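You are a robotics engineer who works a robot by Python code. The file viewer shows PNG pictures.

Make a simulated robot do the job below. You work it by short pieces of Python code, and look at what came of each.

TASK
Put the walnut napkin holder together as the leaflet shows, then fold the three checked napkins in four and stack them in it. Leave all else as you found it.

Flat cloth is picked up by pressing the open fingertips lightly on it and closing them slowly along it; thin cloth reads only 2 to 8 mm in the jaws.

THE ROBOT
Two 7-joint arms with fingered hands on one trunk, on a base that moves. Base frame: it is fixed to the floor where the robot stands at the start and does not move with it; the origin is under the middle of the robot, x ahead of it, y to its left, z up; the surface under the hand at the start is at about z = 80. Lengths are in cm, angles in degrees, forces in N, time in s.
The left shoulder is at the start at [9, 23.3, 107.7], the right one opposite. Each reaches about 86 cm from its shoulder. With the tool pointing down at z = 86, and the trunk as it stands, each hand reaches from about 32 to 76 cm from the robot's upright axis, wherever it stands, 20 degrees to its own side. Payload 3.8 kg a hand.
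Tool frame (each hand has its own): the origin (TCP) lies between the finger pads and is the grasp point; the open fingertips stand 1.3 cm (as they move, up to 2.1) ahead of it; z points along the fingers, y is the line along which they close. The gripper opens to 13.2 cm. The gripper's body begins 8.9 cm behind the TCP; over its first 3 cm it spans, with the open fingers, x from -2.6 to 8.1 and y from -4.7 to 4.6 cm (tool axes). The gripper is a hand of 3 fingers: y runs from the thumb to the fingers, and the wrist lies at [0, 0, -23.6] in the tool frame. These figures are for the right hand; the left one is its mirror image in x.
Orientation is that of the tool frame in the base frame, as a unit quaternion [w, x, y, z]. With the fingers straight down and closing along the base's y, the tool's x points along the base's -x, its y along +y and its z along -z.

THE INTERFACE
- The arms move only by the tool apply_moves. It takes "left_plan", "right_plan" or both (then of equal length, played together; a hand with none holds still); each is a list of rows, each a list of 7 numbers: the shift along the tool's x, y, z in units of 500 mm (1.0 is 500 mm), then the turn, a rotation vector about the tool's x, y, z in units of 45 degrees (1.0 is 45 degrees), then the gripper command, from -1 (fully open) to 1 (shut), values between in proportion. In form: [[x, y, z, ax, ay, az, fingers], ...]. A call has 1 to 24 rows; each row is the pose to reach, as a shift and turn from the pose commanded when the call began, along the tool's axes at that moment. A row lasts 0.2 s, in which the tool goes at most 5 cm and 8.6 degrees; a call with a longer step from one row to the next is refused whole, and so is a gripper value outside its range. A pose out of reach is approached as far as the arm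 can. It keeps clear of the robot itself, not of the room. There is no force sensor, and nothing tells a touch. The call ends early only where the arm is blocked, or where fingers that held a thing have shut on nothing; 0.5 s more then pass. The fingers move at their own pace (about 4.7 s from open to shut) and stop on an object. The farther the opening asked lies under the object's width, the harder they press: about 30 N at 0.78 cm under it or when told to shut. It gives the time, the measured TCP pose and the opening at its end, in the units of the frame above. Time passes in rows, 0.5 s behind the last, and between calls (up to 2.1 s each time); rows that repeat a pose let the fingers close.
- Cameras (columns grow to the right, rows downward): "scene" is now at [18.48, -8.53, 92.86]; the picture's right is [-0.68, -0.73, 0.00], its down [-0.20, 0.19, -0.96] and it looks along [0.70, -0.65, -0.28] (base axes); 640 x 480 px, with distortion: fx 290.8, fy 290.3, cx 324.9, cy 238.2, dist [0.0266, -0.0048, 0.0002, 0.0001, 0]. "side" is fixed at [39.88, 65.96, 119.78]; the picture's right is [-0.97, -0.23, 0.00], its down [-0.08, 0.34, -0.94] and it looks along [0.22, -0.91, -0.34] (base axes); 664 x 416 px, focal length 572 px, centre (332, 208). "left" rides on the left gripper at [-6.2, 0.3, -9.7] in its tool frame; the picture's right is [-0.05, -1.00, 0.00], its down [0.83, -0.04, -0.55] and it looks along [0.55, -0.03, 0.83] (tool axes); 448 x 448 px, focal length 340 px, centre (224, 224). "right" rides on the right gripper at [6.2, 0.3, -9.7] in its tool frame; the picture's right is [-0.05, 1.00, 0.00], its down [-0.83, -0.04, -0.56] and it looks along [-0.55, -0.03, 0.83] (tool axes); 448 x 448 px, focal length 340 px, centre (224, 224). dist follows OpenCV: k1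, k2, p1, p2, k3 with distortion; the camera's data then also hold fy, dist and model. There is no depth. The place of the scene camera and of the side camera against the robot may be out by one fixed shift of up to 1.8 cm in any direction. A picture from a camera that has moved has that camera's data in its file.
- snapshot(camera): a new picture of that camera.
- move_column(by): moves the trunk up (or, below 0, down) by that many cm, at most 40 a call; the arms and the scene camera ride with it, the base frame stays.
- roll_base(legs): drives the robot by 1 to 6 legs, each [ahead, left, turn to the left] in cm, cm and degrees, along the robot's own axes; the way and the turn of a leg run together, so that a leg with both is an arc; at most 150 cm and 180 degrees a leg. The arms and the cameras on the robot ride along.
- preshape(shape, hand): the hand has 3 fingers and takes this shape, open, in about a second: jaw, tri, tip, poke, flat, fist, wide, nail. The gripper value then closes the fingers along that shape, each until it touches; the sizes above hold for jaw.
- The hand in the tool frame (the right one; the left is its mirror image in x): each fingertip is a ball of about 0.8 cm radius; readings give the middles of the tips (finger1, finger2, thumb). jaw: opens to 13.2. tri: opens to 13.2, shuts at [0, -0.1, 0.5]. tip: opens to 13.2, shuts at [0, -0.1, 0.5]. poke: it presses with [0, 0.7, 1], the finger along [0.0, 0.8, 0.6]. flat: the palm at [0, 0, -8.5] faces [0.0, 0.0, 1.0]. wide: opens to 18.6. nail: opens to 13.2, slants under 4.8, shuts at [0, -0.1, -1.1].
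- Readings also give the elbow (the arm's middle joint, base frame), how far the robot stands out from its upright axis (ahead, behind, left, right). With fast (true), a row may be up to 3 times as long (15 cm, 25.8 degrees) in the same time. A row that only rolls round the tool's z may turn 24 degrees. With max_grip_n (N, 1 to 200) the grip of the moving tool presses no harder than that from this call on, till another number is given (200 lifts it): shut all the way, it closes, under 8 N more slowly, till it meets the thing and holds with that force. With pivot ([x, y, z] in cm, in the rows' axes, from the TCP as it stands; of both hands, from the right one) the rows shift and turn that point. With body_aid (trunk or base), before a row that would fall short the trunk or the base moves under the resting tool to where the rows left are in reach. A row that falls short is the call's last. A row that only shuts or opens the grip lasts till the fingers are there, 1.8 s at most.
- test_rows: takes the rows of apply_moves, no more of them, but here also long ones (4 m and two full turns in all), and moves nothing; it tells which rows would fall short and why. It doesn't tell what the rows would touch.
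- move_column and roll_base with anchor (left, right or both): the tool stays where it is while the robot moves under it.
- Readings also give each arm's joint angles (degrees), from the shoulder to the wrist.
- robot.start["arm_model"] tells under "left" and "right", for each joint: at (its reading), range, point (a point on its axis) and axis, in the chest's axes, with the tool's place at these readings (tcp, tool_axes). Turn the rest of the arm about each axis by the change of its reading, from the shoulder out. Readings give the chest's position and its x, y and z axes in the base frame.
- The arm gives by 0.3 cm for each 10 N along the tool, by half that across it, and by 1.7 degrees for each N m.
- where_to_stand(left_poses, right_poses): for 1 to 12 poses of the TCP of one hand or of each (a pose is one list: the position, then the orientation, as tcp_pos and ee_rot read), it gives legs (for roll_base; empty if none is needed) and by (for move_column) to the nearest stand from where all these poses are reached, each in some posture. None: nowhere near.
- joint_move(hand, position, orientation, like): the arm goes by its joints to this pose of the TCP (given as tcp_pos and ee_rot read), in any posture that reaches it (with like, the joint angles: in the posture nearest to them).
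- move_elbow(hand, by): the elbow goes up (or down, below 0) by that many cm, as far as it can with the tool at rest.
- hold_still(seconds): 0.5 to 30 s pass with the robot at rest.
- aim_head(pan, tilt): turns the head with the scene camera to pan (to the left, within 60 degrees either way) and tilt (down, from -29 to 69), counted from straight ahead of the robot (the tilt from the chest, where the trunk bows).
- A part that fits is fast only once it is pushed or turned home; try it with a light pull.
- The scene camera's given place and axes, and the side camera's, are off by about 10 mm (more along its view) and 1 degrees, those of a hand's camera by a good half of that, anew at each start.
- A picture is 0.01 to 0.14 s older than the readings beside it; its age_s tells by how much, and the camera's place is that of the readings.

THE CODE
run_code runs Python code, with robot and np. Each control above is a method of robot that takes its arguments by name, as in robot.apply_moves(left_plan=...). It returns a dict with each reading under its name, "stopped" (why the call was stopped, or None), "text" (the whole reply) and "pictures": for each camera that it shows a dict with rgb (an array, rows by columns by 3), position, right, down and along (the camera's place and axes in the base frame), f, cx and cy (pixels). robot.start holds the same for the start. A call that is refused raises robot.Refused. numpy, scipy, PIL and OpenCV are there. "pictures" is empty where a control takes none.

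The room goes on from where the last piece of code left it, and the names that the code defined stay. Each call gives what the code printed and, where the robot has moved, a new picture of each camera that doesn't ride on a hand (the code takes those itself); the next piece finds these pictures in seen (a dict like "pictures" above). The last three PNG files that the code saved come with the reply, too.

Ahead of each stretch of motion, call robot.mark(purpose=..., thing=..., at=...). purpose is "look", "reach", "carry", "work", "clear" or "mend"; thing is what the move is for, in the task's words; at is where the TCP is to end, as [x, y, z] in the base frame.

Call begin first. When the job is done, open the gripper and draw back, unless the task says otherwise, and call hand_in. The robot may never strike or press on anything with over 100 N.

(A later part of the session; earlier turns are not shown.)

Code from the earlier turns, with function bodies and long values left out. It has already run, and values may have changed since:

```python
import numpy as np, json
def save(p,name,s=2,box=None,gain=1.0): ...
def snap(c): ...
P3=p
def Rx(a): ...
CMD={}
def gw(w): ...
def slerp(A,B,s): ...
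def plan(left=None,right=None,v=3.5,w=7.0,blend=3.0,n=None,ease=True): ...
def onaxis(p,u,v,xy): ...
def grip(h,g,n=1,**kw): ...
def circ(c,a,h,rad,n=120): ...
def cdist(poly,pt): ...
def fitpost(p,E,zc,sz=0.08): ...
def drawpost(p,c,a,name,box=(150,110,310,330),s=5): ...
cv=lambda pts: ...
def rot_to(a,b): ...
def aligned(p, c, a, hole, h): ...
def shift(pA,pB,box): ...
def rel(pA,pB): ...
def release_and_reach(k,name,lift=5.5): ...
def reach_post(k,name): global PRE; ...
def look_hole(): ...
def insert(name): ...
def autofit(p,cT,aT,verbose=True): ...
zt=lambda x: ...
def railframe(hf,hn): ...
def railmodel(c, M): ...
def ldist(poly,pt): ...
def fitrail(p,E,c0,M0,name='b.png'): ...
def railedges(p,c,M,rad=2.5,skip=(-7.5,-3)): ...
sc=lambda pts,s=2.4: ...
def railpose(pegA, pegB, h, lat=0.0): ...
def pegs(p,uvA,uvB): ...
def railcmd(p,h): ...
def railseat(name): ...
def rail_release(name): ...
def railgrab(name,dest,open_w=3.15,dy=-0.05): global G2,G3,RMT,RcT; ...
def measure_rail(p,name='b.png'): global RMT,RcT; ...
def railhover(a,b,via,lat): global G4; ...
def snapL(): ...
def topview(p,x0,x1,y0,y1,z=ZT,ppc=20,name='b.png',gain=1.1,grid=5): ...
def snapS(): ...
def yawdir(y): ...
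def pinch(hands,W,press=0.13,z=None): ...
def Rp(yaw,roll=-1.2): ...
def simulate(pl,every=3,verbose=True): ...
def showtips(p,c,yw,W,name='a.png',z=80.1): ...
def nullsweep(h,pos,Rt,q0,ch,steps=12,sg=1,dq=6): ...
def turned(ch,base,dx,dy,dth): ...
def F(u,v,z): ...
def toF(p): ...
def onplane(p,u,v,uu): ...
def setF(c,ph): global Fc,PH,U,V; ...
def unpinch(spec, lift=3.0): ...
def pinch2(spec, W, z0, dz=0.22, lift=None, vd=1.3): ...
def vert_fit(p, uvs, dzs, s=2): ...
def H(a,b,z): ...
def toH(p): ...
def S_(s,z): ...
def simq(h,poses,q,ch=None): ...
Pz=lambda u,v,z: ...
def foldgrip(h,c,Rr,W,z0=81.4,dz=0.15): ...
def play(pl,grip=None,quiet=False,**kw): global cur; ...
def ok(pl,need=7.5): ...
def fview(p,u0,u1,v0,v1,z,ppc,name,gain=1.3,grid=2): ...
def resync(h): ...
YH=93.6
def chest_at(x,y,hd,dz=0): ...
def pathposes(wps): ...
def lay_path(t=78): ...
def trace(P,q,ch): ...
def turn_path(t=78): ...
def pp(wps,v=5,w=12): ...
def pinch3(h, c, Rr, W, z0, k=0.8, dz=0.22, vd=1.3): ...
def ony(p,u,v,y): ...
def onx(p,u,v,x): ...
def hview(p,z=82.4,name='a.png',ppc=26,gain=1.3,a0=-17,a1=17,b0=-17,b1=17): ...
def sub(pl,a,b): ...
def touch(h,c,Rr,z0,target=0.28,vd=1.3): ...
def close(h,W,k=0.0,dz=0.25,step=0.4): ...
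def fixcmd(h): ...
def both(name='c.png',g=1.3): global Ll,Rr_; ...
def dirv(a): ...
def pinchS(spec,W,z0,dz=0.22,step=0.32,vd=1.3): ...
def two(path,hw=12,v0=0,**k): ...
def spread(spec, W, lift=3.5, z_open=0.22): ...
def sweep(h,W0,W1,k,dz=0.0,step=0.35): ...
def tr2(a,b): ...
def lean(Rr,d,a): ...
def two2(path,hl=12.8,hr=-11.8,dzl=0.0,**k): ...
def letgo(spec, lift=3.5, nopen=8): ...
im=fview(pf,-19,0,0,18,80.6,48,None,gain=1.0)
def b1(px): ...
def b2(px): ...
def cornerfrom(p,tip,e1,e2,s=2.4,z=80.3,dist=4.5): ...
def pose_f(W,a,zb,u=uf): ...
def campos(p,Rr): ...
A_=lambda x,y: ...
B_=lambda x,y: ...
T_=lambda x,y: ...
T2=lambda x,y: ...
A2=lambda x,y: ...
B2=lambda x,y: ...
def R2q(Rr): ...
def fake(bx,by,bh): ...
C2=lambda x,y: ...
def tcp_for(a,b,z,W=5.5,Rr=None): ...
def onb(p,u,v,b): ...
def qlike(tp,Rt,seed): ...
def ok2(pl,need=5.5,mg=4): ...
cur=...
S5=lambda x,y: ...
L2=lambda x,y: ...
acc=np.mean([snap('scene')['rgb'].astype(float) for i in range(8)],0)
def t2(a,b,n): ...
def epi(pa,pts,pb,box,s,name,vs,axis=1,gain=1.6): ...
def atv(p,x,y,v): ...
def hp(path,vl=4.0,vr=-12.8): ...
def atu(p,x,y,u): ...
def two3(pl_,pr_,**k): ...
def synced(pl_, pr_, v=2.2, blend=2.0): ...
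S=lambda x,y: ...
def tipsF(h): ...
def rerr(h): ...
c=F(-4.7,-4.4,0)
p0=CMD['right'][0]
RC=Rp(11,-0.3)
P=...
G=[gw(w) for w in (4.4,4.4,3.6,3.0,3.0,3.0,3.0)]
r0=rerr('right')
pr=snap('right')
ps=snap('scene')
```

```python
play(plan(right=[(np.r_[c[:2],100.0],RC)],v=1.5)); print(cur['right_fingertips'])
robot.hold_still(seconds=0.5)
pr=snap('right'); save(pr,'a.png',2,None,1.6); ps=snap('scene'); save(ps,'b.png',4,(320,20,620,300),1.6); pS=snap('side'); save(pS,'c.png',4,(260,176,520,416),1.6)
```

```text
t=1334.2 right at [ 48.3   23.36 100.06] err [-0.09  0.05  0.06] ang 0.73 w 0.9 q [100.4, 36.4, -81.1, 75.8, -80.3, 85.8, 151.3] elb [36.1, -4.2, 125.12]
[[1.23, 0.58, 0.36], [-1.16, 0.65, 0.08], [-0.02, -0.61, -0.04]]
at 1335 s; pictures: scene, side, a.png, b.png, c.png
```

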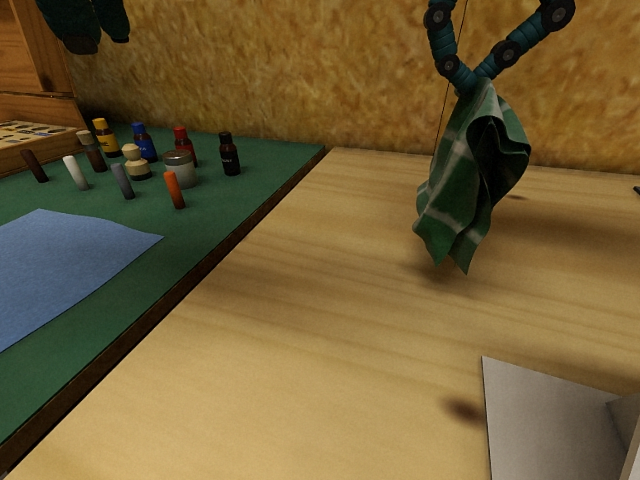

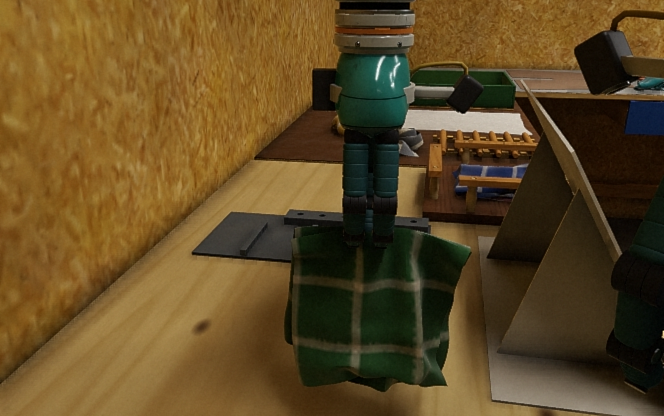

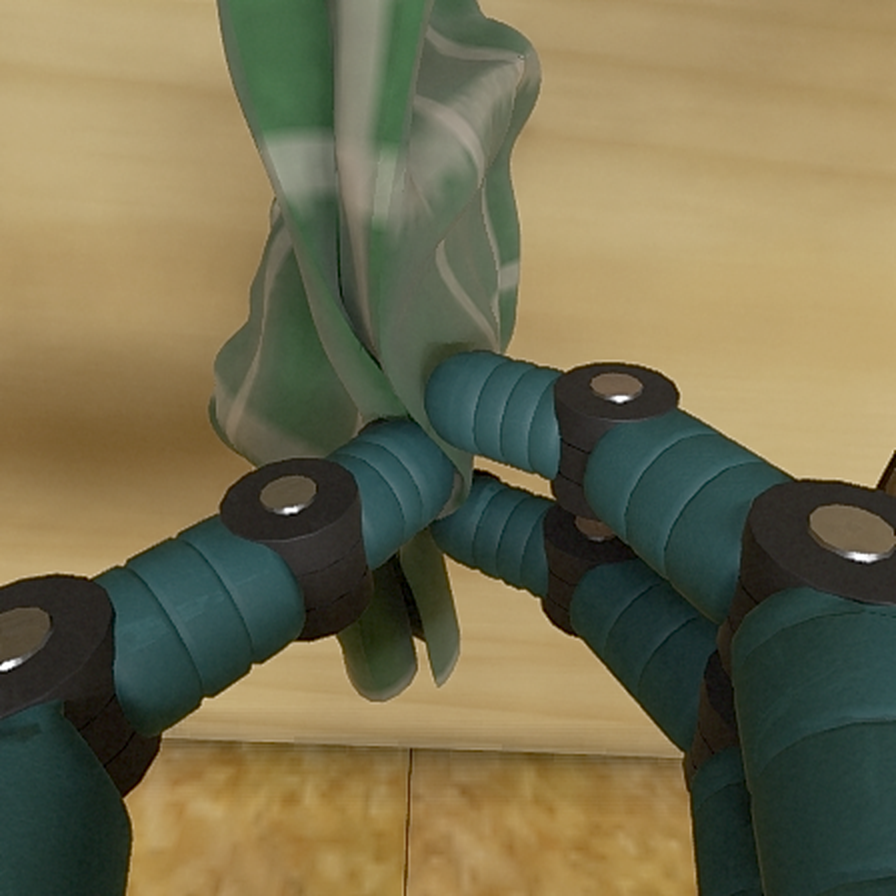

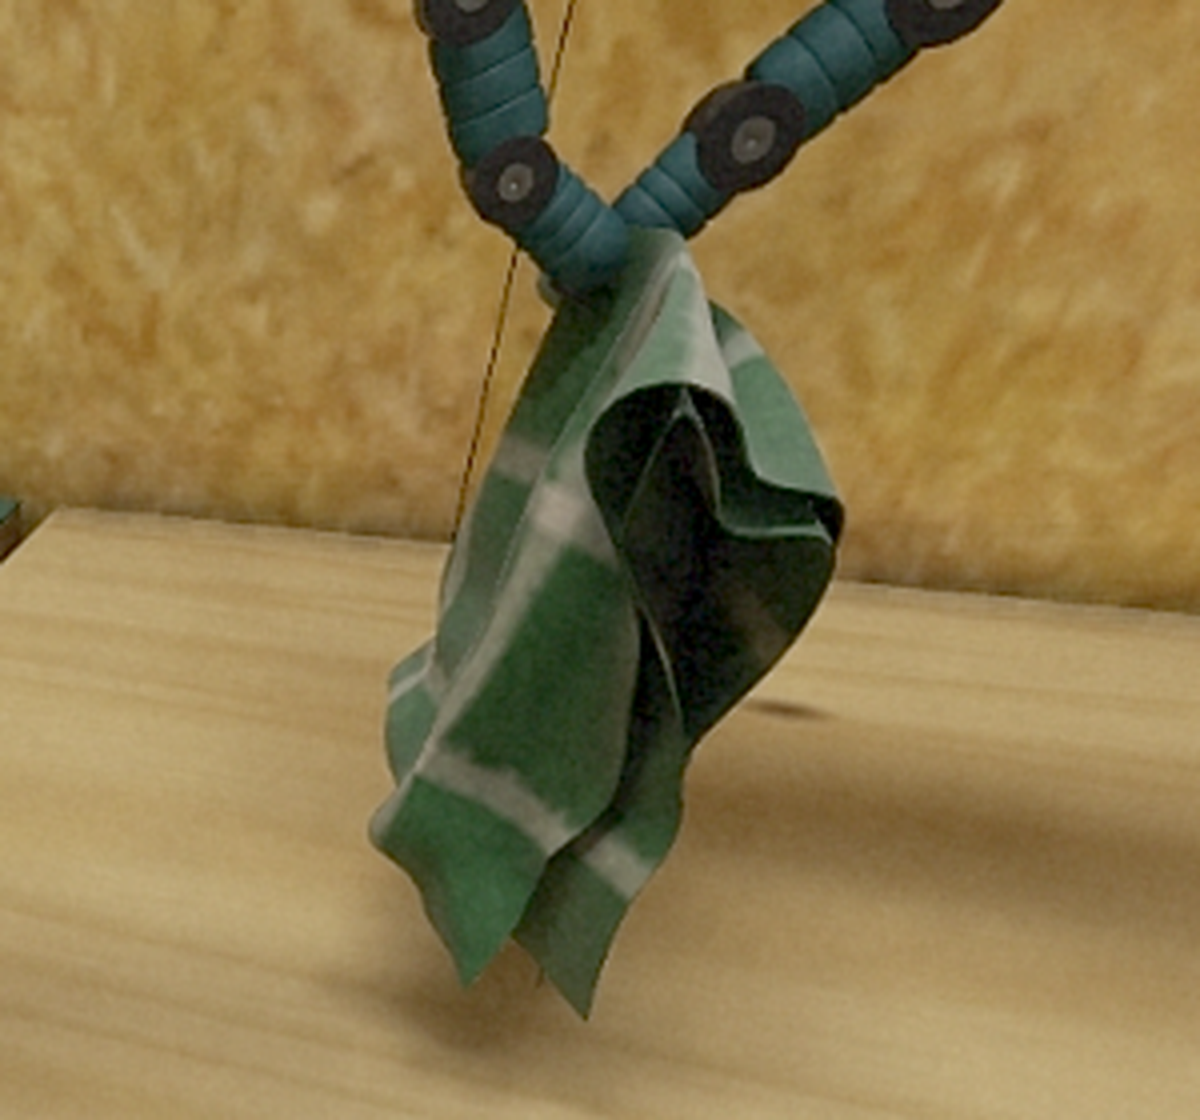

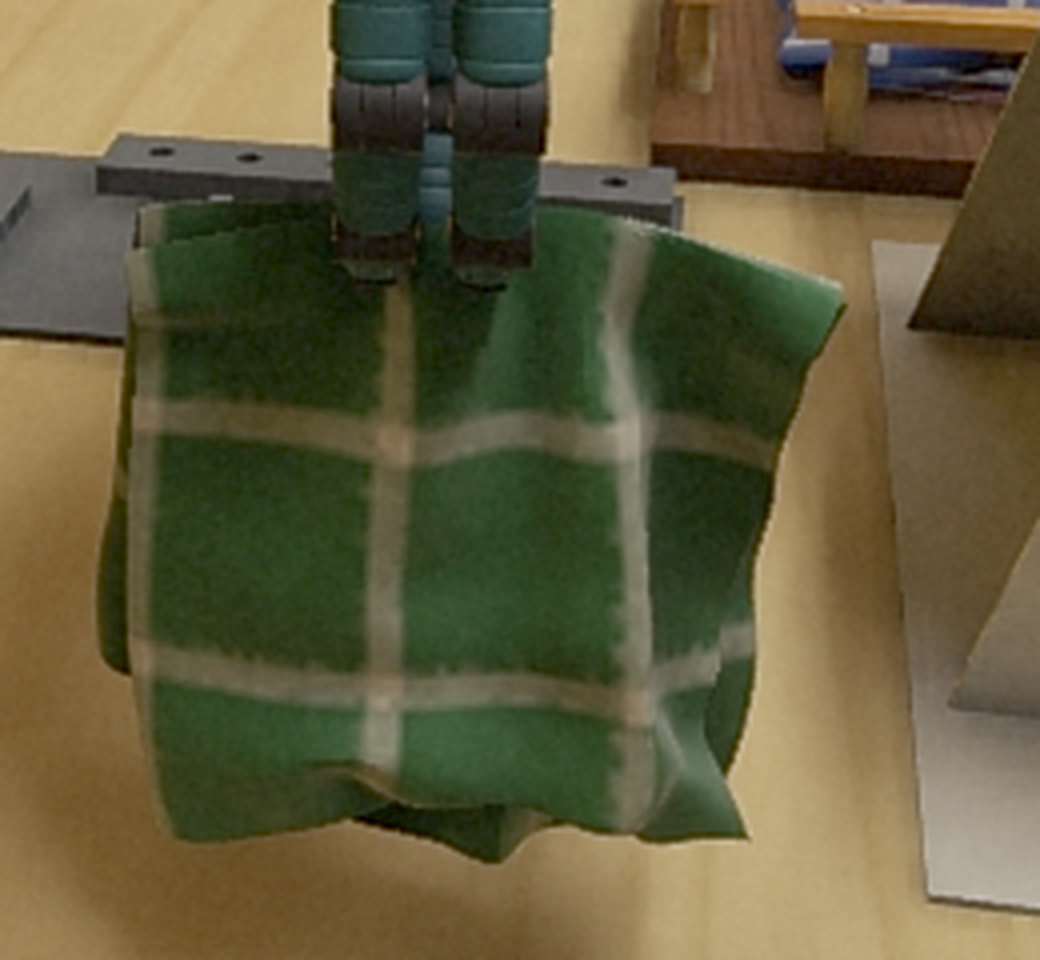

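```python
RHb=lean(Rp(YH,0),3.6,8)
pl=plan(right=[(np.array([49.5,8,104.5]),Rp(32)),(np.array([51,-15,107]),Rp(62)),(np.array([52.5,-32,106.5]),lean(Rp(84,0),3.6,6)),(H(19,0.3,104.5),RHb)],v=2.8,w=6,blend=5)
if ok2(pl,need=7):
    robot.mark(purpose='carry',thing='green napkin',at=list(H(19,0.3,104.5)))
    play(pl); print(cur['right_fingertips'])
    pr=snap('right'); save(pr,'a.png',2.2,None,1.6); pS=snap('side'); save(pS,'c.png',4,(300,40,580,260),1.6); hview(pr,85.3,'b.png',a0=-15,a1=21)
```

```text
right end q [ 78.  92. -76.  41. -73.  86. -24.] elbow [ 22. -32. 126.] wrist [ 49. -45. 128.] min clear [16.7 18.4 18. ] margin 21 ik err 0.0
t=1342.8 right at [ 52.44 -44.48 104.47] err [-0.    0.03 -0.03] ang 0.63 w 0.72 q [77.6, 92.3, -76.9, 42.2, -71.7, 84.7, -23.1] elb [21.91, -32.11, 125.69]
[[1.23, 0.58, 0.36], [-1.18, 0.62, 0.31], [0.04, -0.52, 0.0]]
at 1343 s; pictures: scene, side, a.png, c.png, b.png
```

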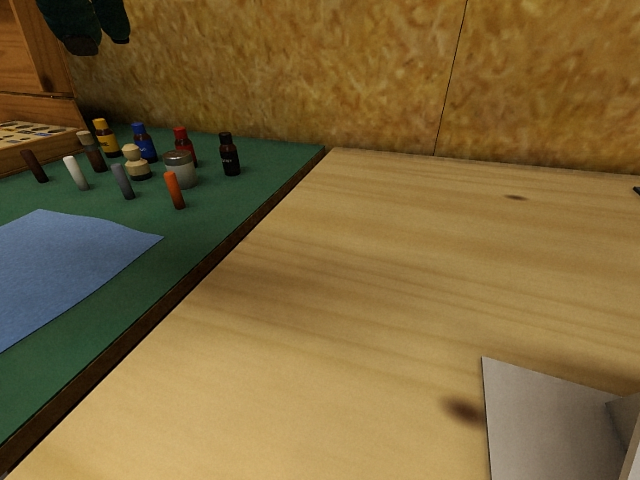

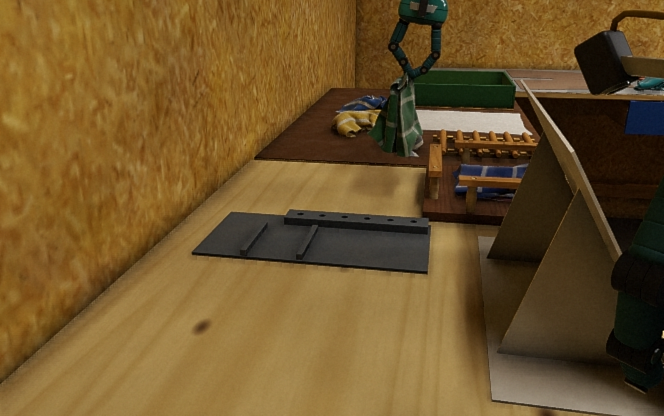

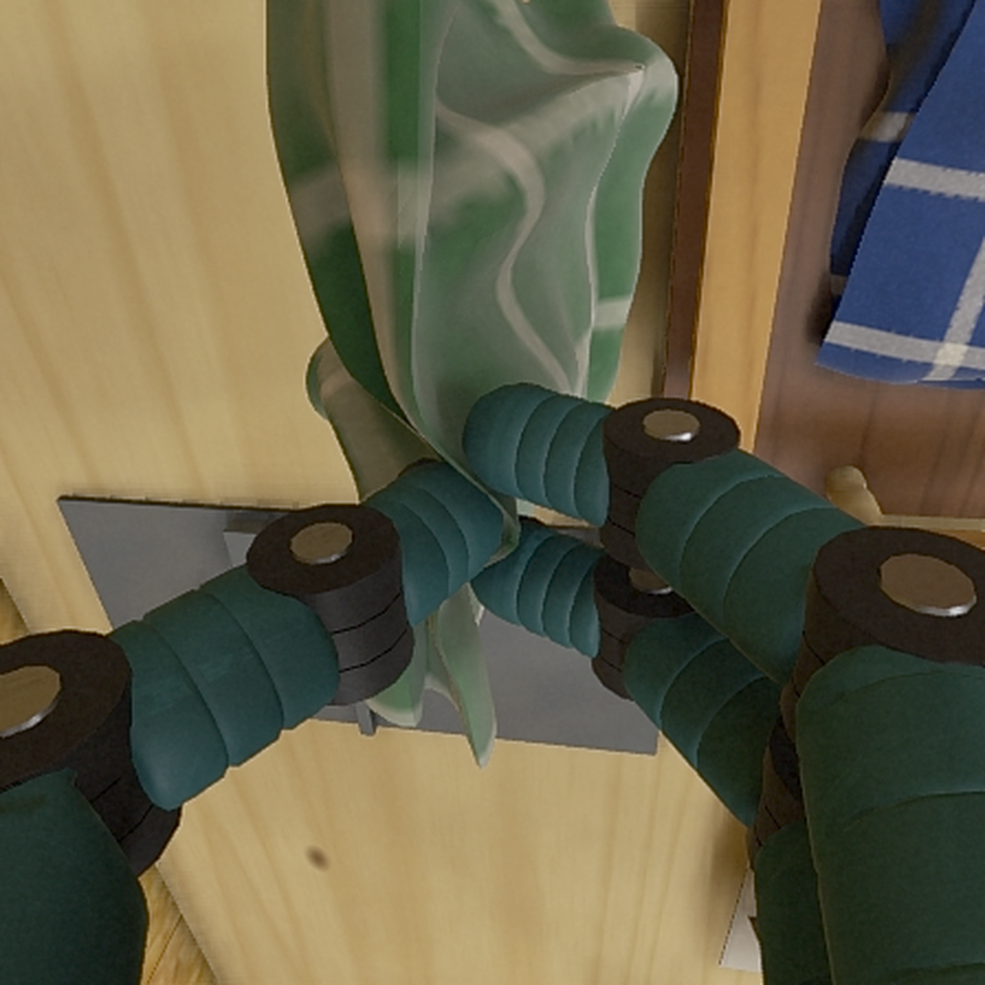

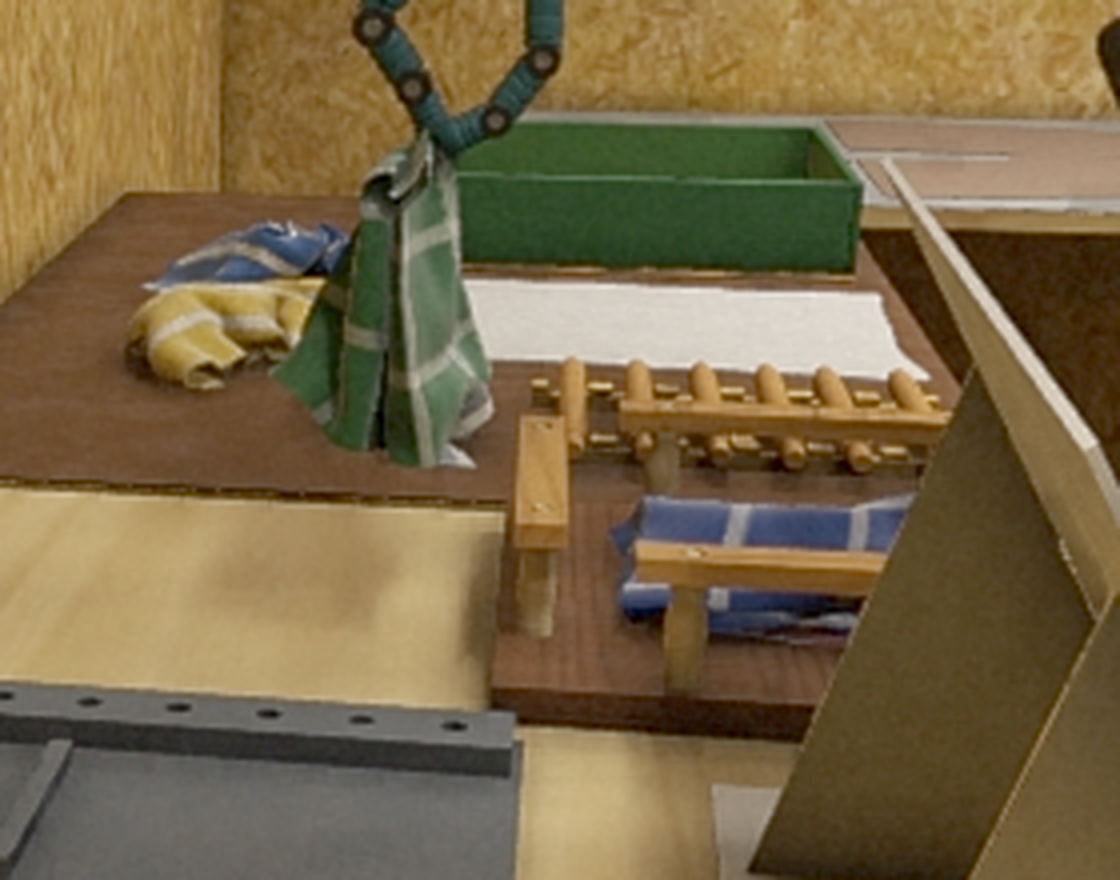

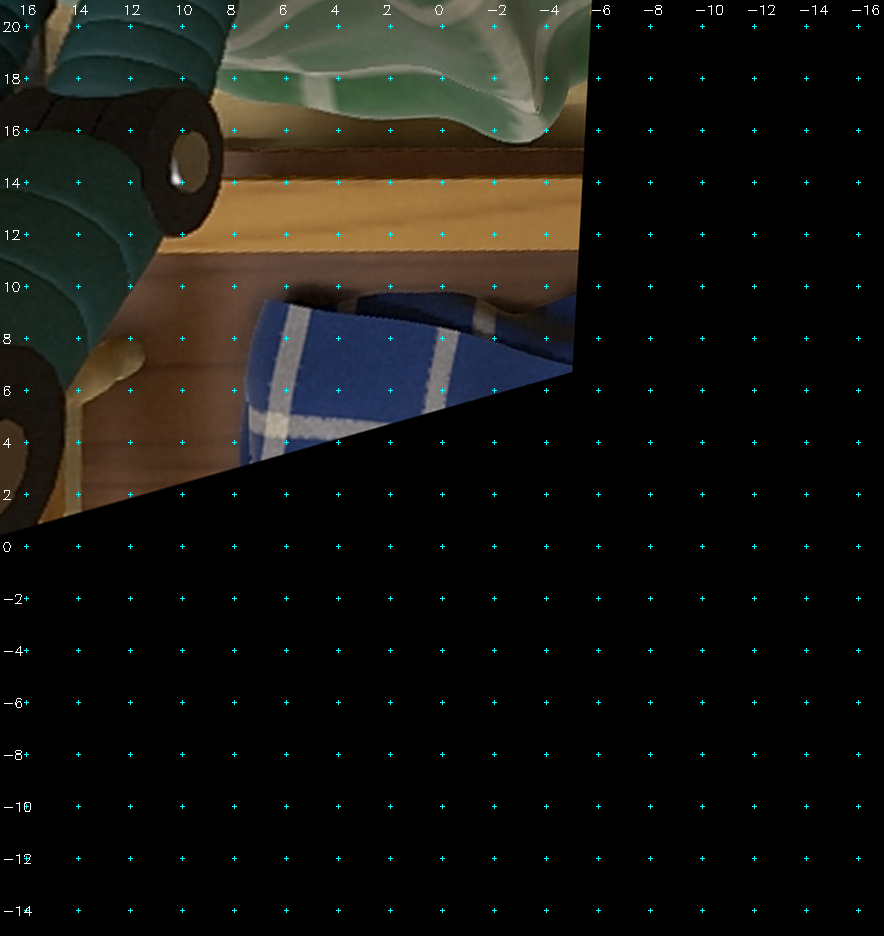

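```python
path=[(19,100.6,-6),(14,98.6,-2),(8,96,4),(2.5,92.6,10),(-2,90,15),(-5.3,88.2,19),(-7.3,86.9,20)]
pl=plan(right=[(H(a,0.0,z),Rp(YH,r) if r>0 else lean(Rp(YH,0),3.6,-r)) for a,z,r in path],v=1.6,w=5,blend=2)
if ok2(pl,need=7):
    robot.mark(purpose='carry',thing='green napkin',at=list(H(-7.3,0,86.9)))
    play(pl); print(cur['right_fingertips'])
    pr=snap('right'); save(pr,'a.png',2.2,None,1.6); pS=snap('side'); save(pS,'c.png',7,(400,120,560,235),1.6)
```

```text
right end q [  66.  129. -122.  100.  -30.   23.  -55.] elbow [  2. -36. 132.] wrist [ 18. -47. 109.] min clear [20.2 20.2 21.7] margin 18 ik err 0.0
t=1348.9 right at [ 26.27 -46.47  86.8 ] err [ 0.06 -0.01 -0.1 ] ang 0.43 w 0.72 q [67.0, 129.1, -123.4, 99.3, -29.3, 22.5, -56.2] elb [2.1, -35.8, 131.61]
[[1.23, 0.58, 0.36], [-1.18, 0.62, 0.31], [0.04, -0.52, 0.0]]
at 1349 s; pictures: scene, side, a.png, c.png
```

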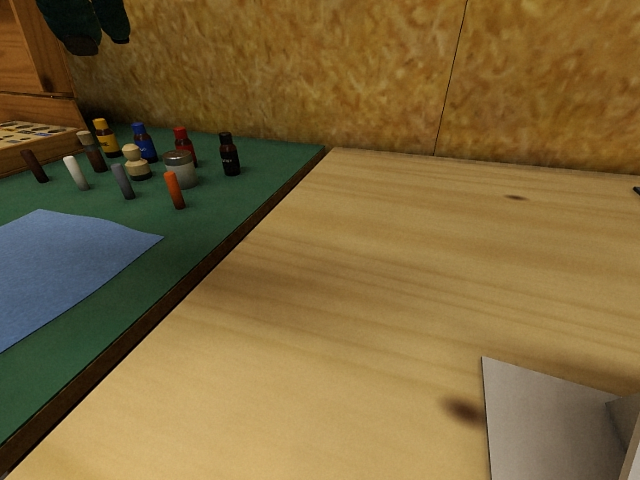

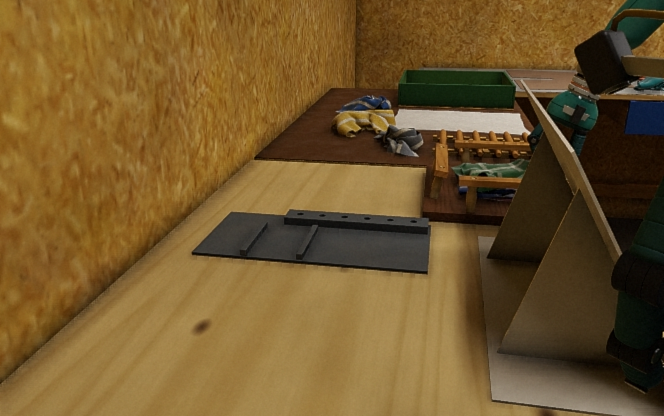

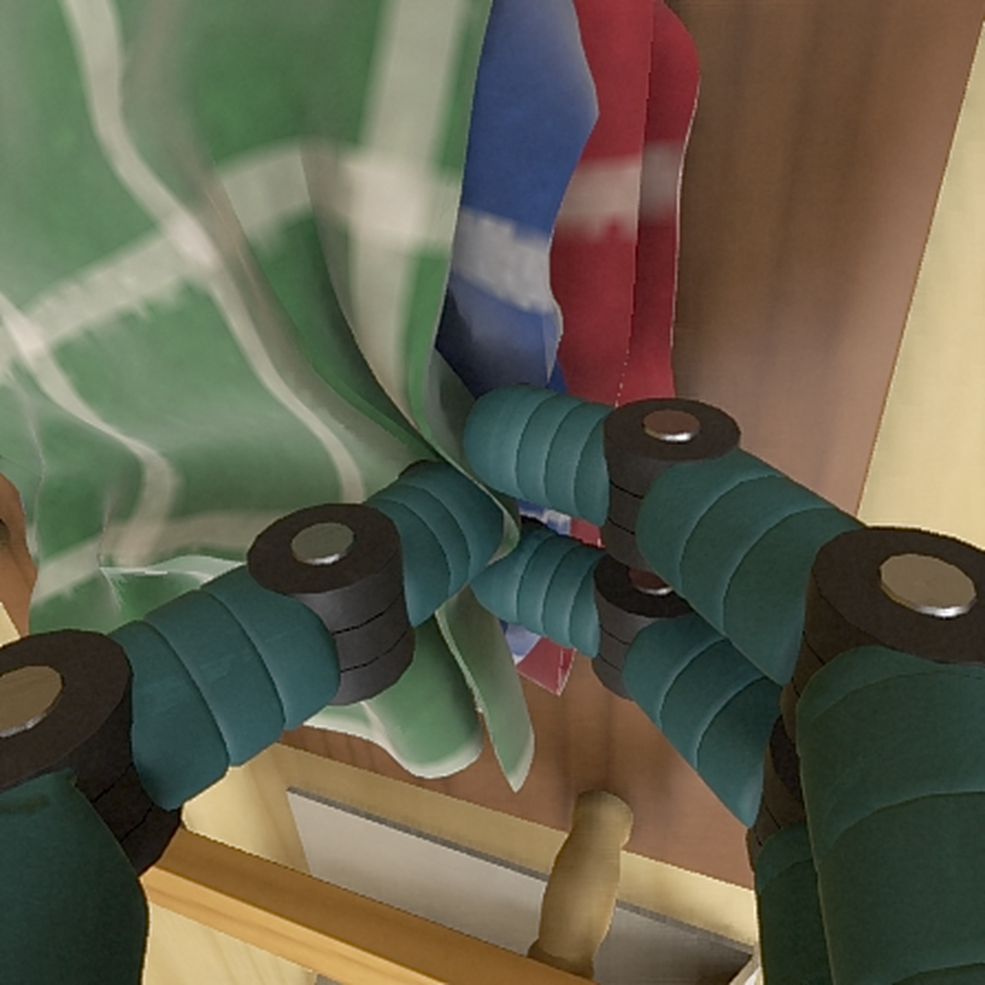

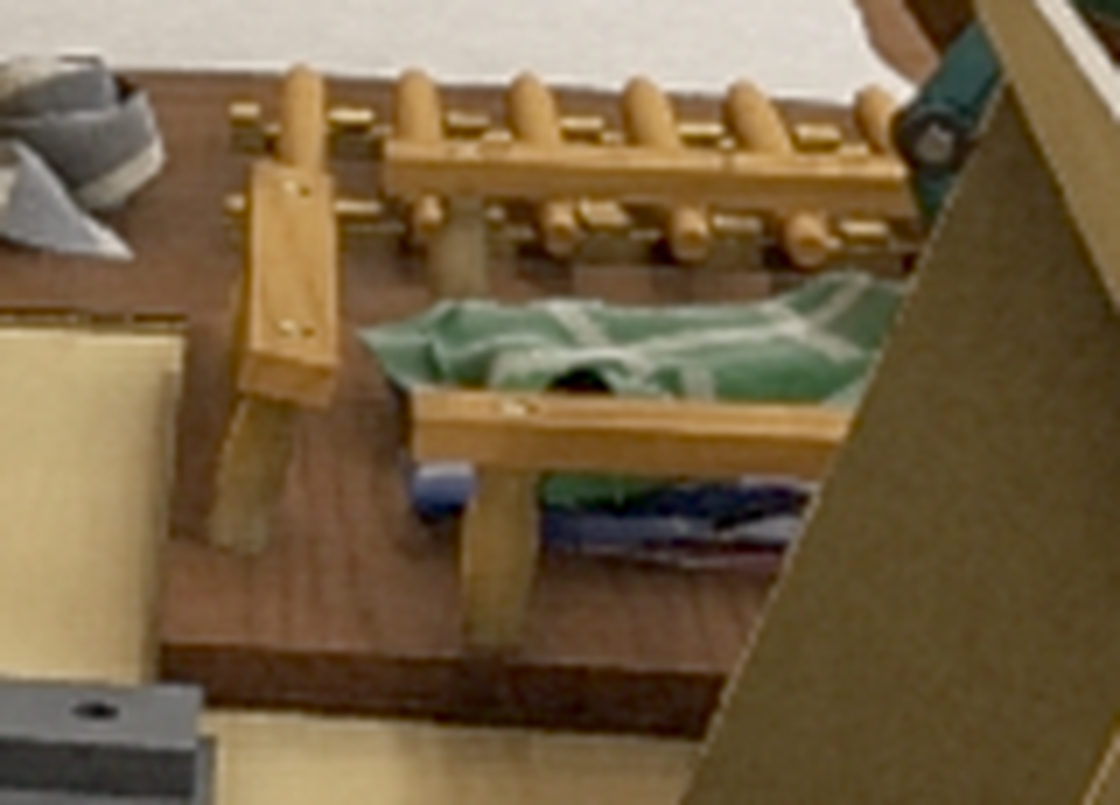

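```python
R20=Rp(YH,20)
P=[(H(-7.5,0,86.6),R20),(H(-7.8,0,86.5),R20),(H(-8.3,0,86.5),R20),(H(-9,0,86.7),R20),(H(-10,0,87.2),R20),(H(-11,0,88.2),R20),(H(-11.6,0,90),R20)]
G=[gw(w) for w in (1.3,1.8,2.3,2.6,2.6,2.6,2.6)]
robot.mark(purpose='clear',thing='green napkin',at=list(H(-11.6,0,90)))
if ok2({'right':P},need=7):
    play({'right':P},{'right':G})
    pl=plan(right=[(H(-9,-1,96),Rp(YH,12)),(H(3,-5,103),Rp(YH,0))],v=3)
    if ok2(pl,need=7):
        play(pl,{'right':gw(9)})
        pr=snap('right'); save(pr,'a.png',2.4,None,1.6); hview(pr,86,'b.png',a0=-15,a1=19); pS=snap('side'); save(pS,'c.png',7,(400,120,560,235),1.6)
```

```text
right end q [  64.  138. -120.  104.  -31.   26.  -58.] elbow [ -2. -34. 134.] wrist [ 14. -47. 112.] min clear [29.7 26.2 21.6] margin 9 ik err 0.01
t=1350.9 right at [ 21.86 -46.7   89.82] err [-0.06  0.03 -0.18] ang 0.41 w 2.6 q [64.7, 138.0, -121.3, 103.4, -30.2, 26.3, -59.4] elb [-2.22, -34.19, 133.71]
right end q [ 43. 114. -63.  62. -58.  81. -30.] elbow [ 11. -36. 130.] wrist [ 37. -51. 127.] min clear [29.3 29.2 22.1] margin 9 ik err 0.01
t=1353.7 right at [ 36.82 -50.76 102.92] err [ 0.01  0.04 -0.08] ang 0.83 w 8.82 q [42.5, 114.8, -63.7, 62.4, -56.5, 79.3, -30.0] elb [11.11, -35.5, 130.2]
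at 1354 s; pictures: scene, side, a.png, b.png, c.png
```

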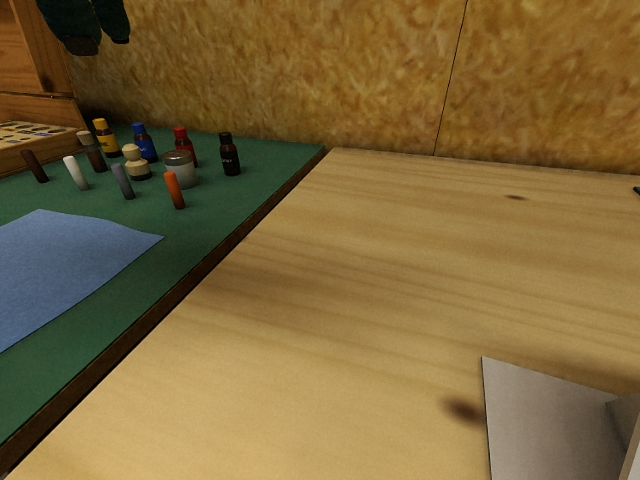

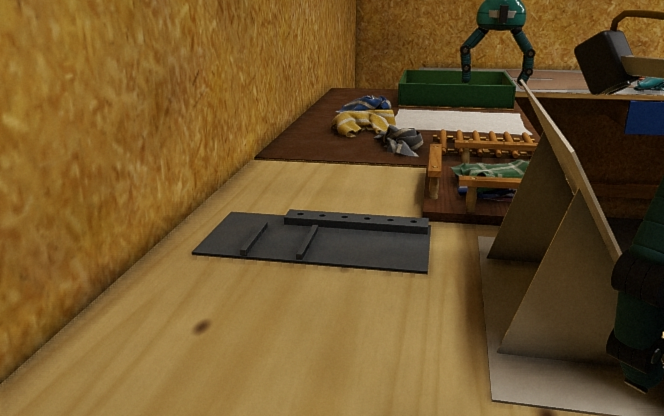

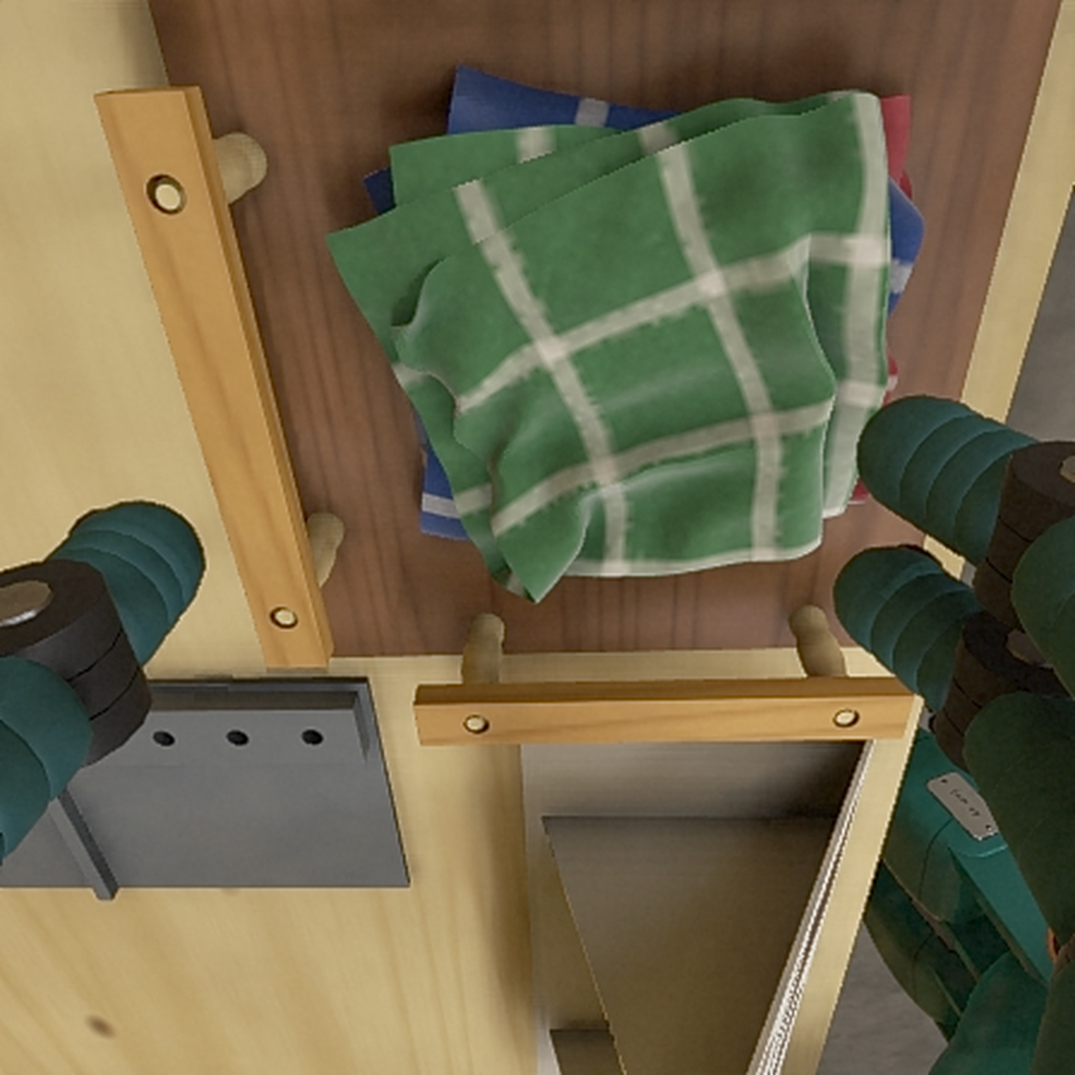

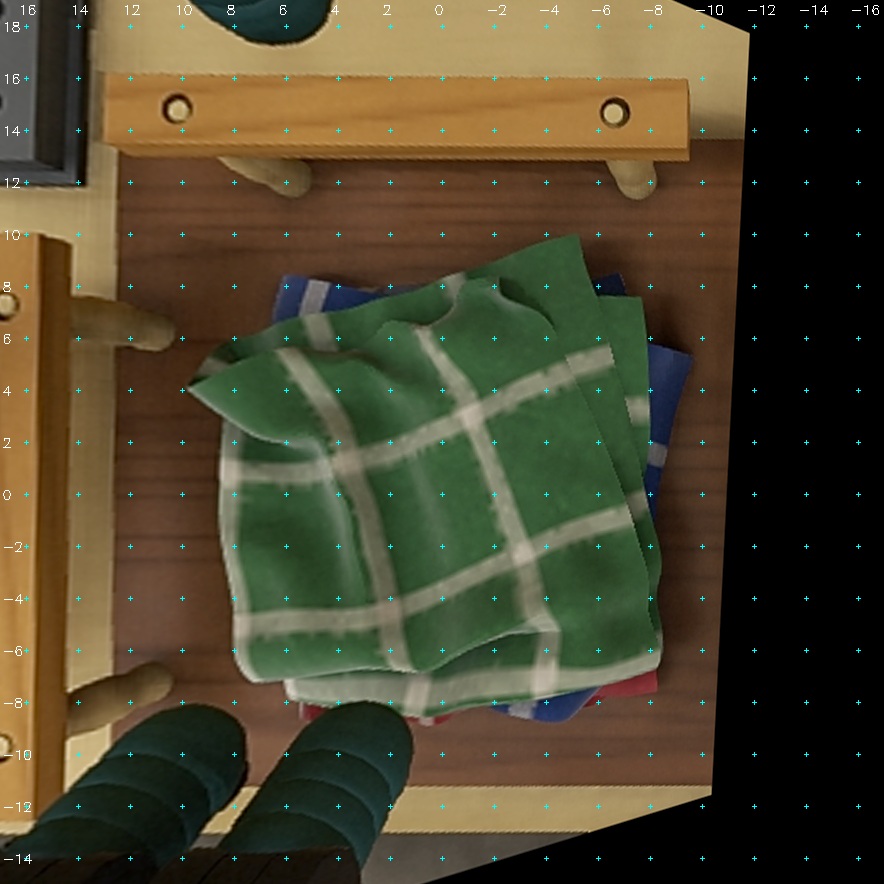

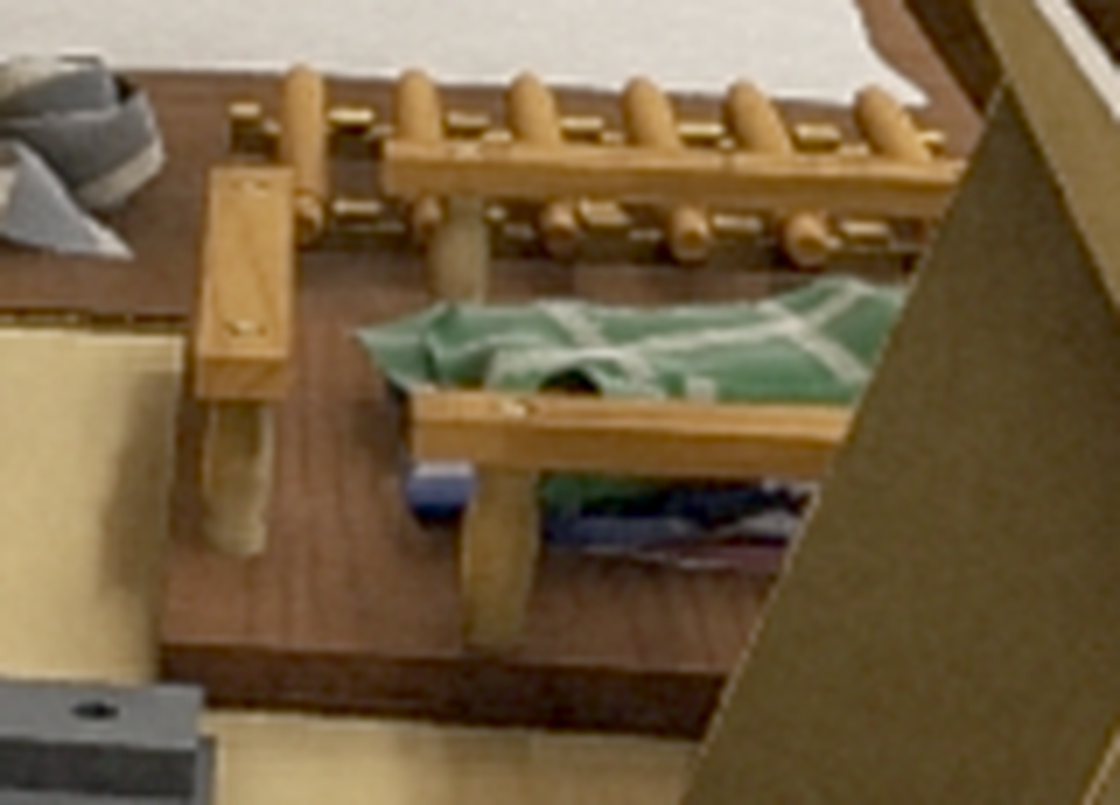

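```python
import os,glob
print([(f,os.path.getsize(f)) for f in glob.glob('*.png')])
names=[k for k,v in globals().items() if isinstance(v,dict) and 'rgb' in v]
print(names)
for k in names:
    v=globals()[k]; print(k,np.round(v['position'],0),np.round(v['along'],2),v['rgb'].shape)
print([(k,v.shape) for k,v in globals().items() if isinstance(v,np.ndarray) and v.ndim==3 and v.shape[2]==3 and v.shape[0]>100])
```

```text
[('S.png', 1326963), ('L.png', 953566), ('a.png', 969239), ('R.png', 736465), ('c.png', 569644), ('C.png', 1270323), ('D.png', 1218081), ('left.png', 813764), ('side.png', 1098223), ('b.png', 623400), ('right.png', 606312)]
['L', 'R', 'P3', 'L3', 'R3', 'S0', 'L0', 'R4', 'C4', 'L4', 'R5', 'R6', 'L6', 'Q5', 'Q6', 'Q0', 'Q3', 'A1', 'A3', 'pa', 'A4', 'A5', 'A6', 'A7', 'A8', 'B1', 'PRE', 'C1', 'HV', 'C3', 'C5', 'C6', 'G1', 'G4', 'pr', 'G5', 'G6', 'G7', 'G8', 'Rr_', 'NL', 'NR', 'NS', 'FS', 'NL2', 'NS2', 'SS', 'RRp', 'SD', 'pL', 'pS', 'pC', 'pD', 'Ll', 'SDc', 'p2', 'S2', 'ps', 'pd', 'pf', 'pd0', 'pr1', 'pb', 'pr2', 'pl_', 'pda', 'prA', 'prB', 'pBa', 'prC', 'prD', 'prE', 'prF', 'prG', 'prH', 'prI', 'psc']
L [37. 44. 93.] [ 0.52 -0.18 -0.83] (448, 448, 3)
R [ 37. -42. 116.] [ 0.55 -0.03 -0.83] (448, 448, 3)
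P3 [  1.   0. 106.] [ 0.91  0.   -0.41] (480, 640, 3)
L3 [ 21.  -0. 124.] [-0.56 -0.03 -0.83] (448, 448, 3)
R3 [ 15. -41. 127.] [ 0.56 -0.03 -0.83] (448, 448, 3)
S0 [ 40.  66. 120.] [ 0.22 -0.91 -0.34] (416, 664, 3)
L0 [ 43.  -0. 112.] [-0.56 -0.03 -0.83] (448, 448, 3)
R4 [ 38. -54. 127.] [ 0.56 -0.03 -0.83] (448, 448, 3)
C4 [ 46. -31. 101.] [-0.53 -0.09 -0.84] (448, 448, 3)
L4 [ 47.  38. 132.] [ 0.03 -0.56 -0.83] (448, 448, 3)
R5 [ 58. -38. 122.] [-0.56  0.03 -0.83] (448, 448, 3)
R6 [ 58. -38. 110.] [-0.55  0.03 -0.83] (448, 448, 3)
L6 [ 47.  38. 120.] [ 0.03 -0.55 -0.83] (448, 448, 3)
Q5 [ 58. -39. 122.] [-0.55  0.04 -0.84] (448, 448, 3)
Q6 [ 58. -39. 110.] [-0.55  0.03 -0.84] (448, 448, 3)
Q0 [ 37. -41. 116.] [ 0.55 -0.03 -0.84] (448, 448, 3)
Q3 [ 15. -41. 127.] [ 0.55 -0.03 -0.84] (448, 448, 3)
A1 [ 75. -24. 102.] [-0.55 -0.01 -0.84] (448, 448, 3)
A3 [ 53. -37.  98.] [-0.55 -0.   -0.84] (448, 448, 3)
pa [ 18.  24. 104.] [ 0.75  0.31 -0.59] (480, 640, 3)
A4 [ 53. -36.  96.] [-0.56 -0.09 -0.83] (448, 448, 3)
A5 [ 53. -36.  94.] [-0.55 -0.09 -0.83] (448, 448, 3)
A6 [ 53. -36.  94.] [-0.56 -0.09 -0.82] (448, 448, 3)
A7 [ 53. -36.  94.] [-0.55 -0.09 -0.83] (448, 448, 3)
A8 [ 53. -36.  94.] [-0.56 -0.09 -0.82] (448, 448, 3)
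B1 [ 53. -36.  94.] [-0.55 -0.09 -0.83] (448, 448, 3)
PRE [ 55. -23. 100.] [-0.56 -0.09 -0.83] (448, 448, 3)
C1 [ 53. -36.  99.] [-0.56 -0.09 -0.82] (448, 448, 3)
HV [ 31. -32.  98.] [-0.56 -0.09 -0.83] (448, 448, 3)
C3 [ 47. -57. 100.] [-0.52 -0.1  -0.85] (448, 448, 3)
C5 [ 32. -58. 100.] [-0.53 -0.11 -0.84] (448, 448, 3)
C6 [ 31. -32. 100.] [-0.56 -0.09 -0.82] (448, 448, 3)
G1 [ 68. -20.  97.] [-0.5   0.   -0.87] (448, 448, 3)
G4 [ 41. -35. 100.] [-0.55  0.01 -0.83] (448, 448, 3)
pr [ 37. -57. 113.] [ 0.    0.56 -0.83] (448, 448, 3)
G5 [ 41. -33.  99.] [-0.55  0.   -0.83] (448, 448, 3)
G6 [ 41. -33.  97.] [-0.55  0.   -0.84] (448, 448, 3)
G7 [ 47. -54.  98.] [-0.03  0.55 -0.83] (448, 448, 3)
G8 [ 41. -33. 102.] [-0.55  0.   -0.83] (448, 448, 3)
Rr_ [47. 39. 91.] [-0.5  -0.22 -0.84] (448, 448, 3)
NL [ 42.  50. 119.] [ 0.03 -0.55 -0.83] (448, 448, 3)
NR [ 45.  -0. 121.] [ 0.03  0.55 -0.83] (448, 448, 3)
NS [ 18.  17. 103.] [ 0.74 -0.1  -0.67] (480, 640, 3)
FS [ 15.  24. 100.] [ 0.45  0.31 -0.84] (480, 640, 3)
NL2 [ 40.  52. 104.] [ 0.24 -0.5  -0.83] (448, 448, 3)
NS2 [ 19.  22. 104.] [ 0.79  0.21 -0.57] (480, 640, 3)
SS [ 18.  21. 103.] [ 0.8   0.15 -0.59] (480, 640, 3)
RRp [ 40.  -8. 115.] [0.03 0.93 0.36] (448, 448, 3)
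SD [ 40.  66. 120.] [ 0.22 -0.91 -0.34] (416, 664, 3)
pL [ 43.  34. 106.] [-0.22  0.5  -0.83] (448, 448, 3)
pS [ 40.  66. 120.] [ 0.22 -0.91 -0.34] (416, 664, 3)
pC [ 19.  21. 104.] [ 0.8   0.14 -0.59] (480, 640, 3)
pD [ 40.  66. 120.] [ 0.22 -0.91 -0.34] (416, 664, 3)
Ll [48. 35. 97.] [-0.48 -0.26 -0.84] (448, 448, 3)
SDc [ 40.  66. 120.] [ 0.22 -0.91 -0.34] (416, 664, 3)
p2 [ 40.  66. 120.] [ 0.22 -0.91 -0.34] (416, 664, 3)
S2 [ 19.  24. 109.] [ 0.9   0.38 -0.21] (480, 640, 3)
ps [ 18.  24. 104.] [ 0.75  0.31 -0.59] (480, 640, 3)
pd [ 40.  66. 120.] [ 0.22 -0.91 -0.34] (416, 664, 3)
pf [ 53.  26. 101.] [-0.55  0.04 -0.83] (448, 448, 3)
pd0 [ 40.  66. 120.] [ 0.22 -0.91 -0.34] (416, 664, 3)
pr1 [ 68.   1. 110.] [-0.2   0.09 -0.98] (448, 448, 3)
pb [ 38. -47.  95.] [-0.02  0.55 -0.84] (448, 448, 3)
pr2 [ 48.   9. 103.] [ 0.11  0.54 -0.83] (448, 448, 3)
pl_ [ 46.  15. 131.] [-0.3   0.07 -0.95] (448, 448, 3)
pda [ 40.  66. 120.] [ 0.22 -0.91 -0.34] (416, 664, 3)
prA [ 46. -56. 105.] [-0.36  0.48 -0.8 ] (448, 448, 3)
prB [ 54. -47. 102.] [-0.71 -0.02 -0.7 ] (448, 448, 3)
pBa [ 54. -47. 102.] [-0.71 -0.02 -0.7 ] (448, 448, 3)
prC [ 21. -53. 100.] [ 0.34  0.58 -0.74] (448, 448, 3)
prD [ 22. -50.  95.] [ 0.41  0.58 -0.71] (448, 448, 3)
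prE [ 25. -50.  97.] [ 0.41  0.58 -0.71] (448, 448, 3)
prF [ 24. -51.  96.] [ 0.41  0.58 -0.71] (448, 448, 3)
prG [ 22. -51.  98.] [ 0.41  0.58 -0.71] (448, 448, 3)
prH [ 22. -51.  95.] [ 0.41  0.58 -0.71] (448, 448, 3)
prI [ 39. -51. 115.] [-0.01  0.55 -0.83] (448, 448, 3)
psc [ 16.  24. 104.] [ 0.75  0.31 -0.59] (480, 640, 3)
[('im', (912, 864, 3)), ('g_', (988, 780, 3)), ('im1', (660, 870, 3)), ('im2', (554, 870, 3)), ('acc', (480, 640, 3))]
at 1354 s; pictures: none, as the robot has not moved
```

```python
save(P3,'a.png',2.2,None,1.2)
save(np.clip(acc,0,255).astype(np.uint8) if acc.max()<=256 else np.clip(acc/acc.max()*255,0,255).astype(np.uint8),'b.png',2,None,1.0)
save(np.clip(im,0,255).astype(np.uint8),'c.png',1.2)
```

```text
at 1354 s; pictures: a.png, b.png, c.png
```

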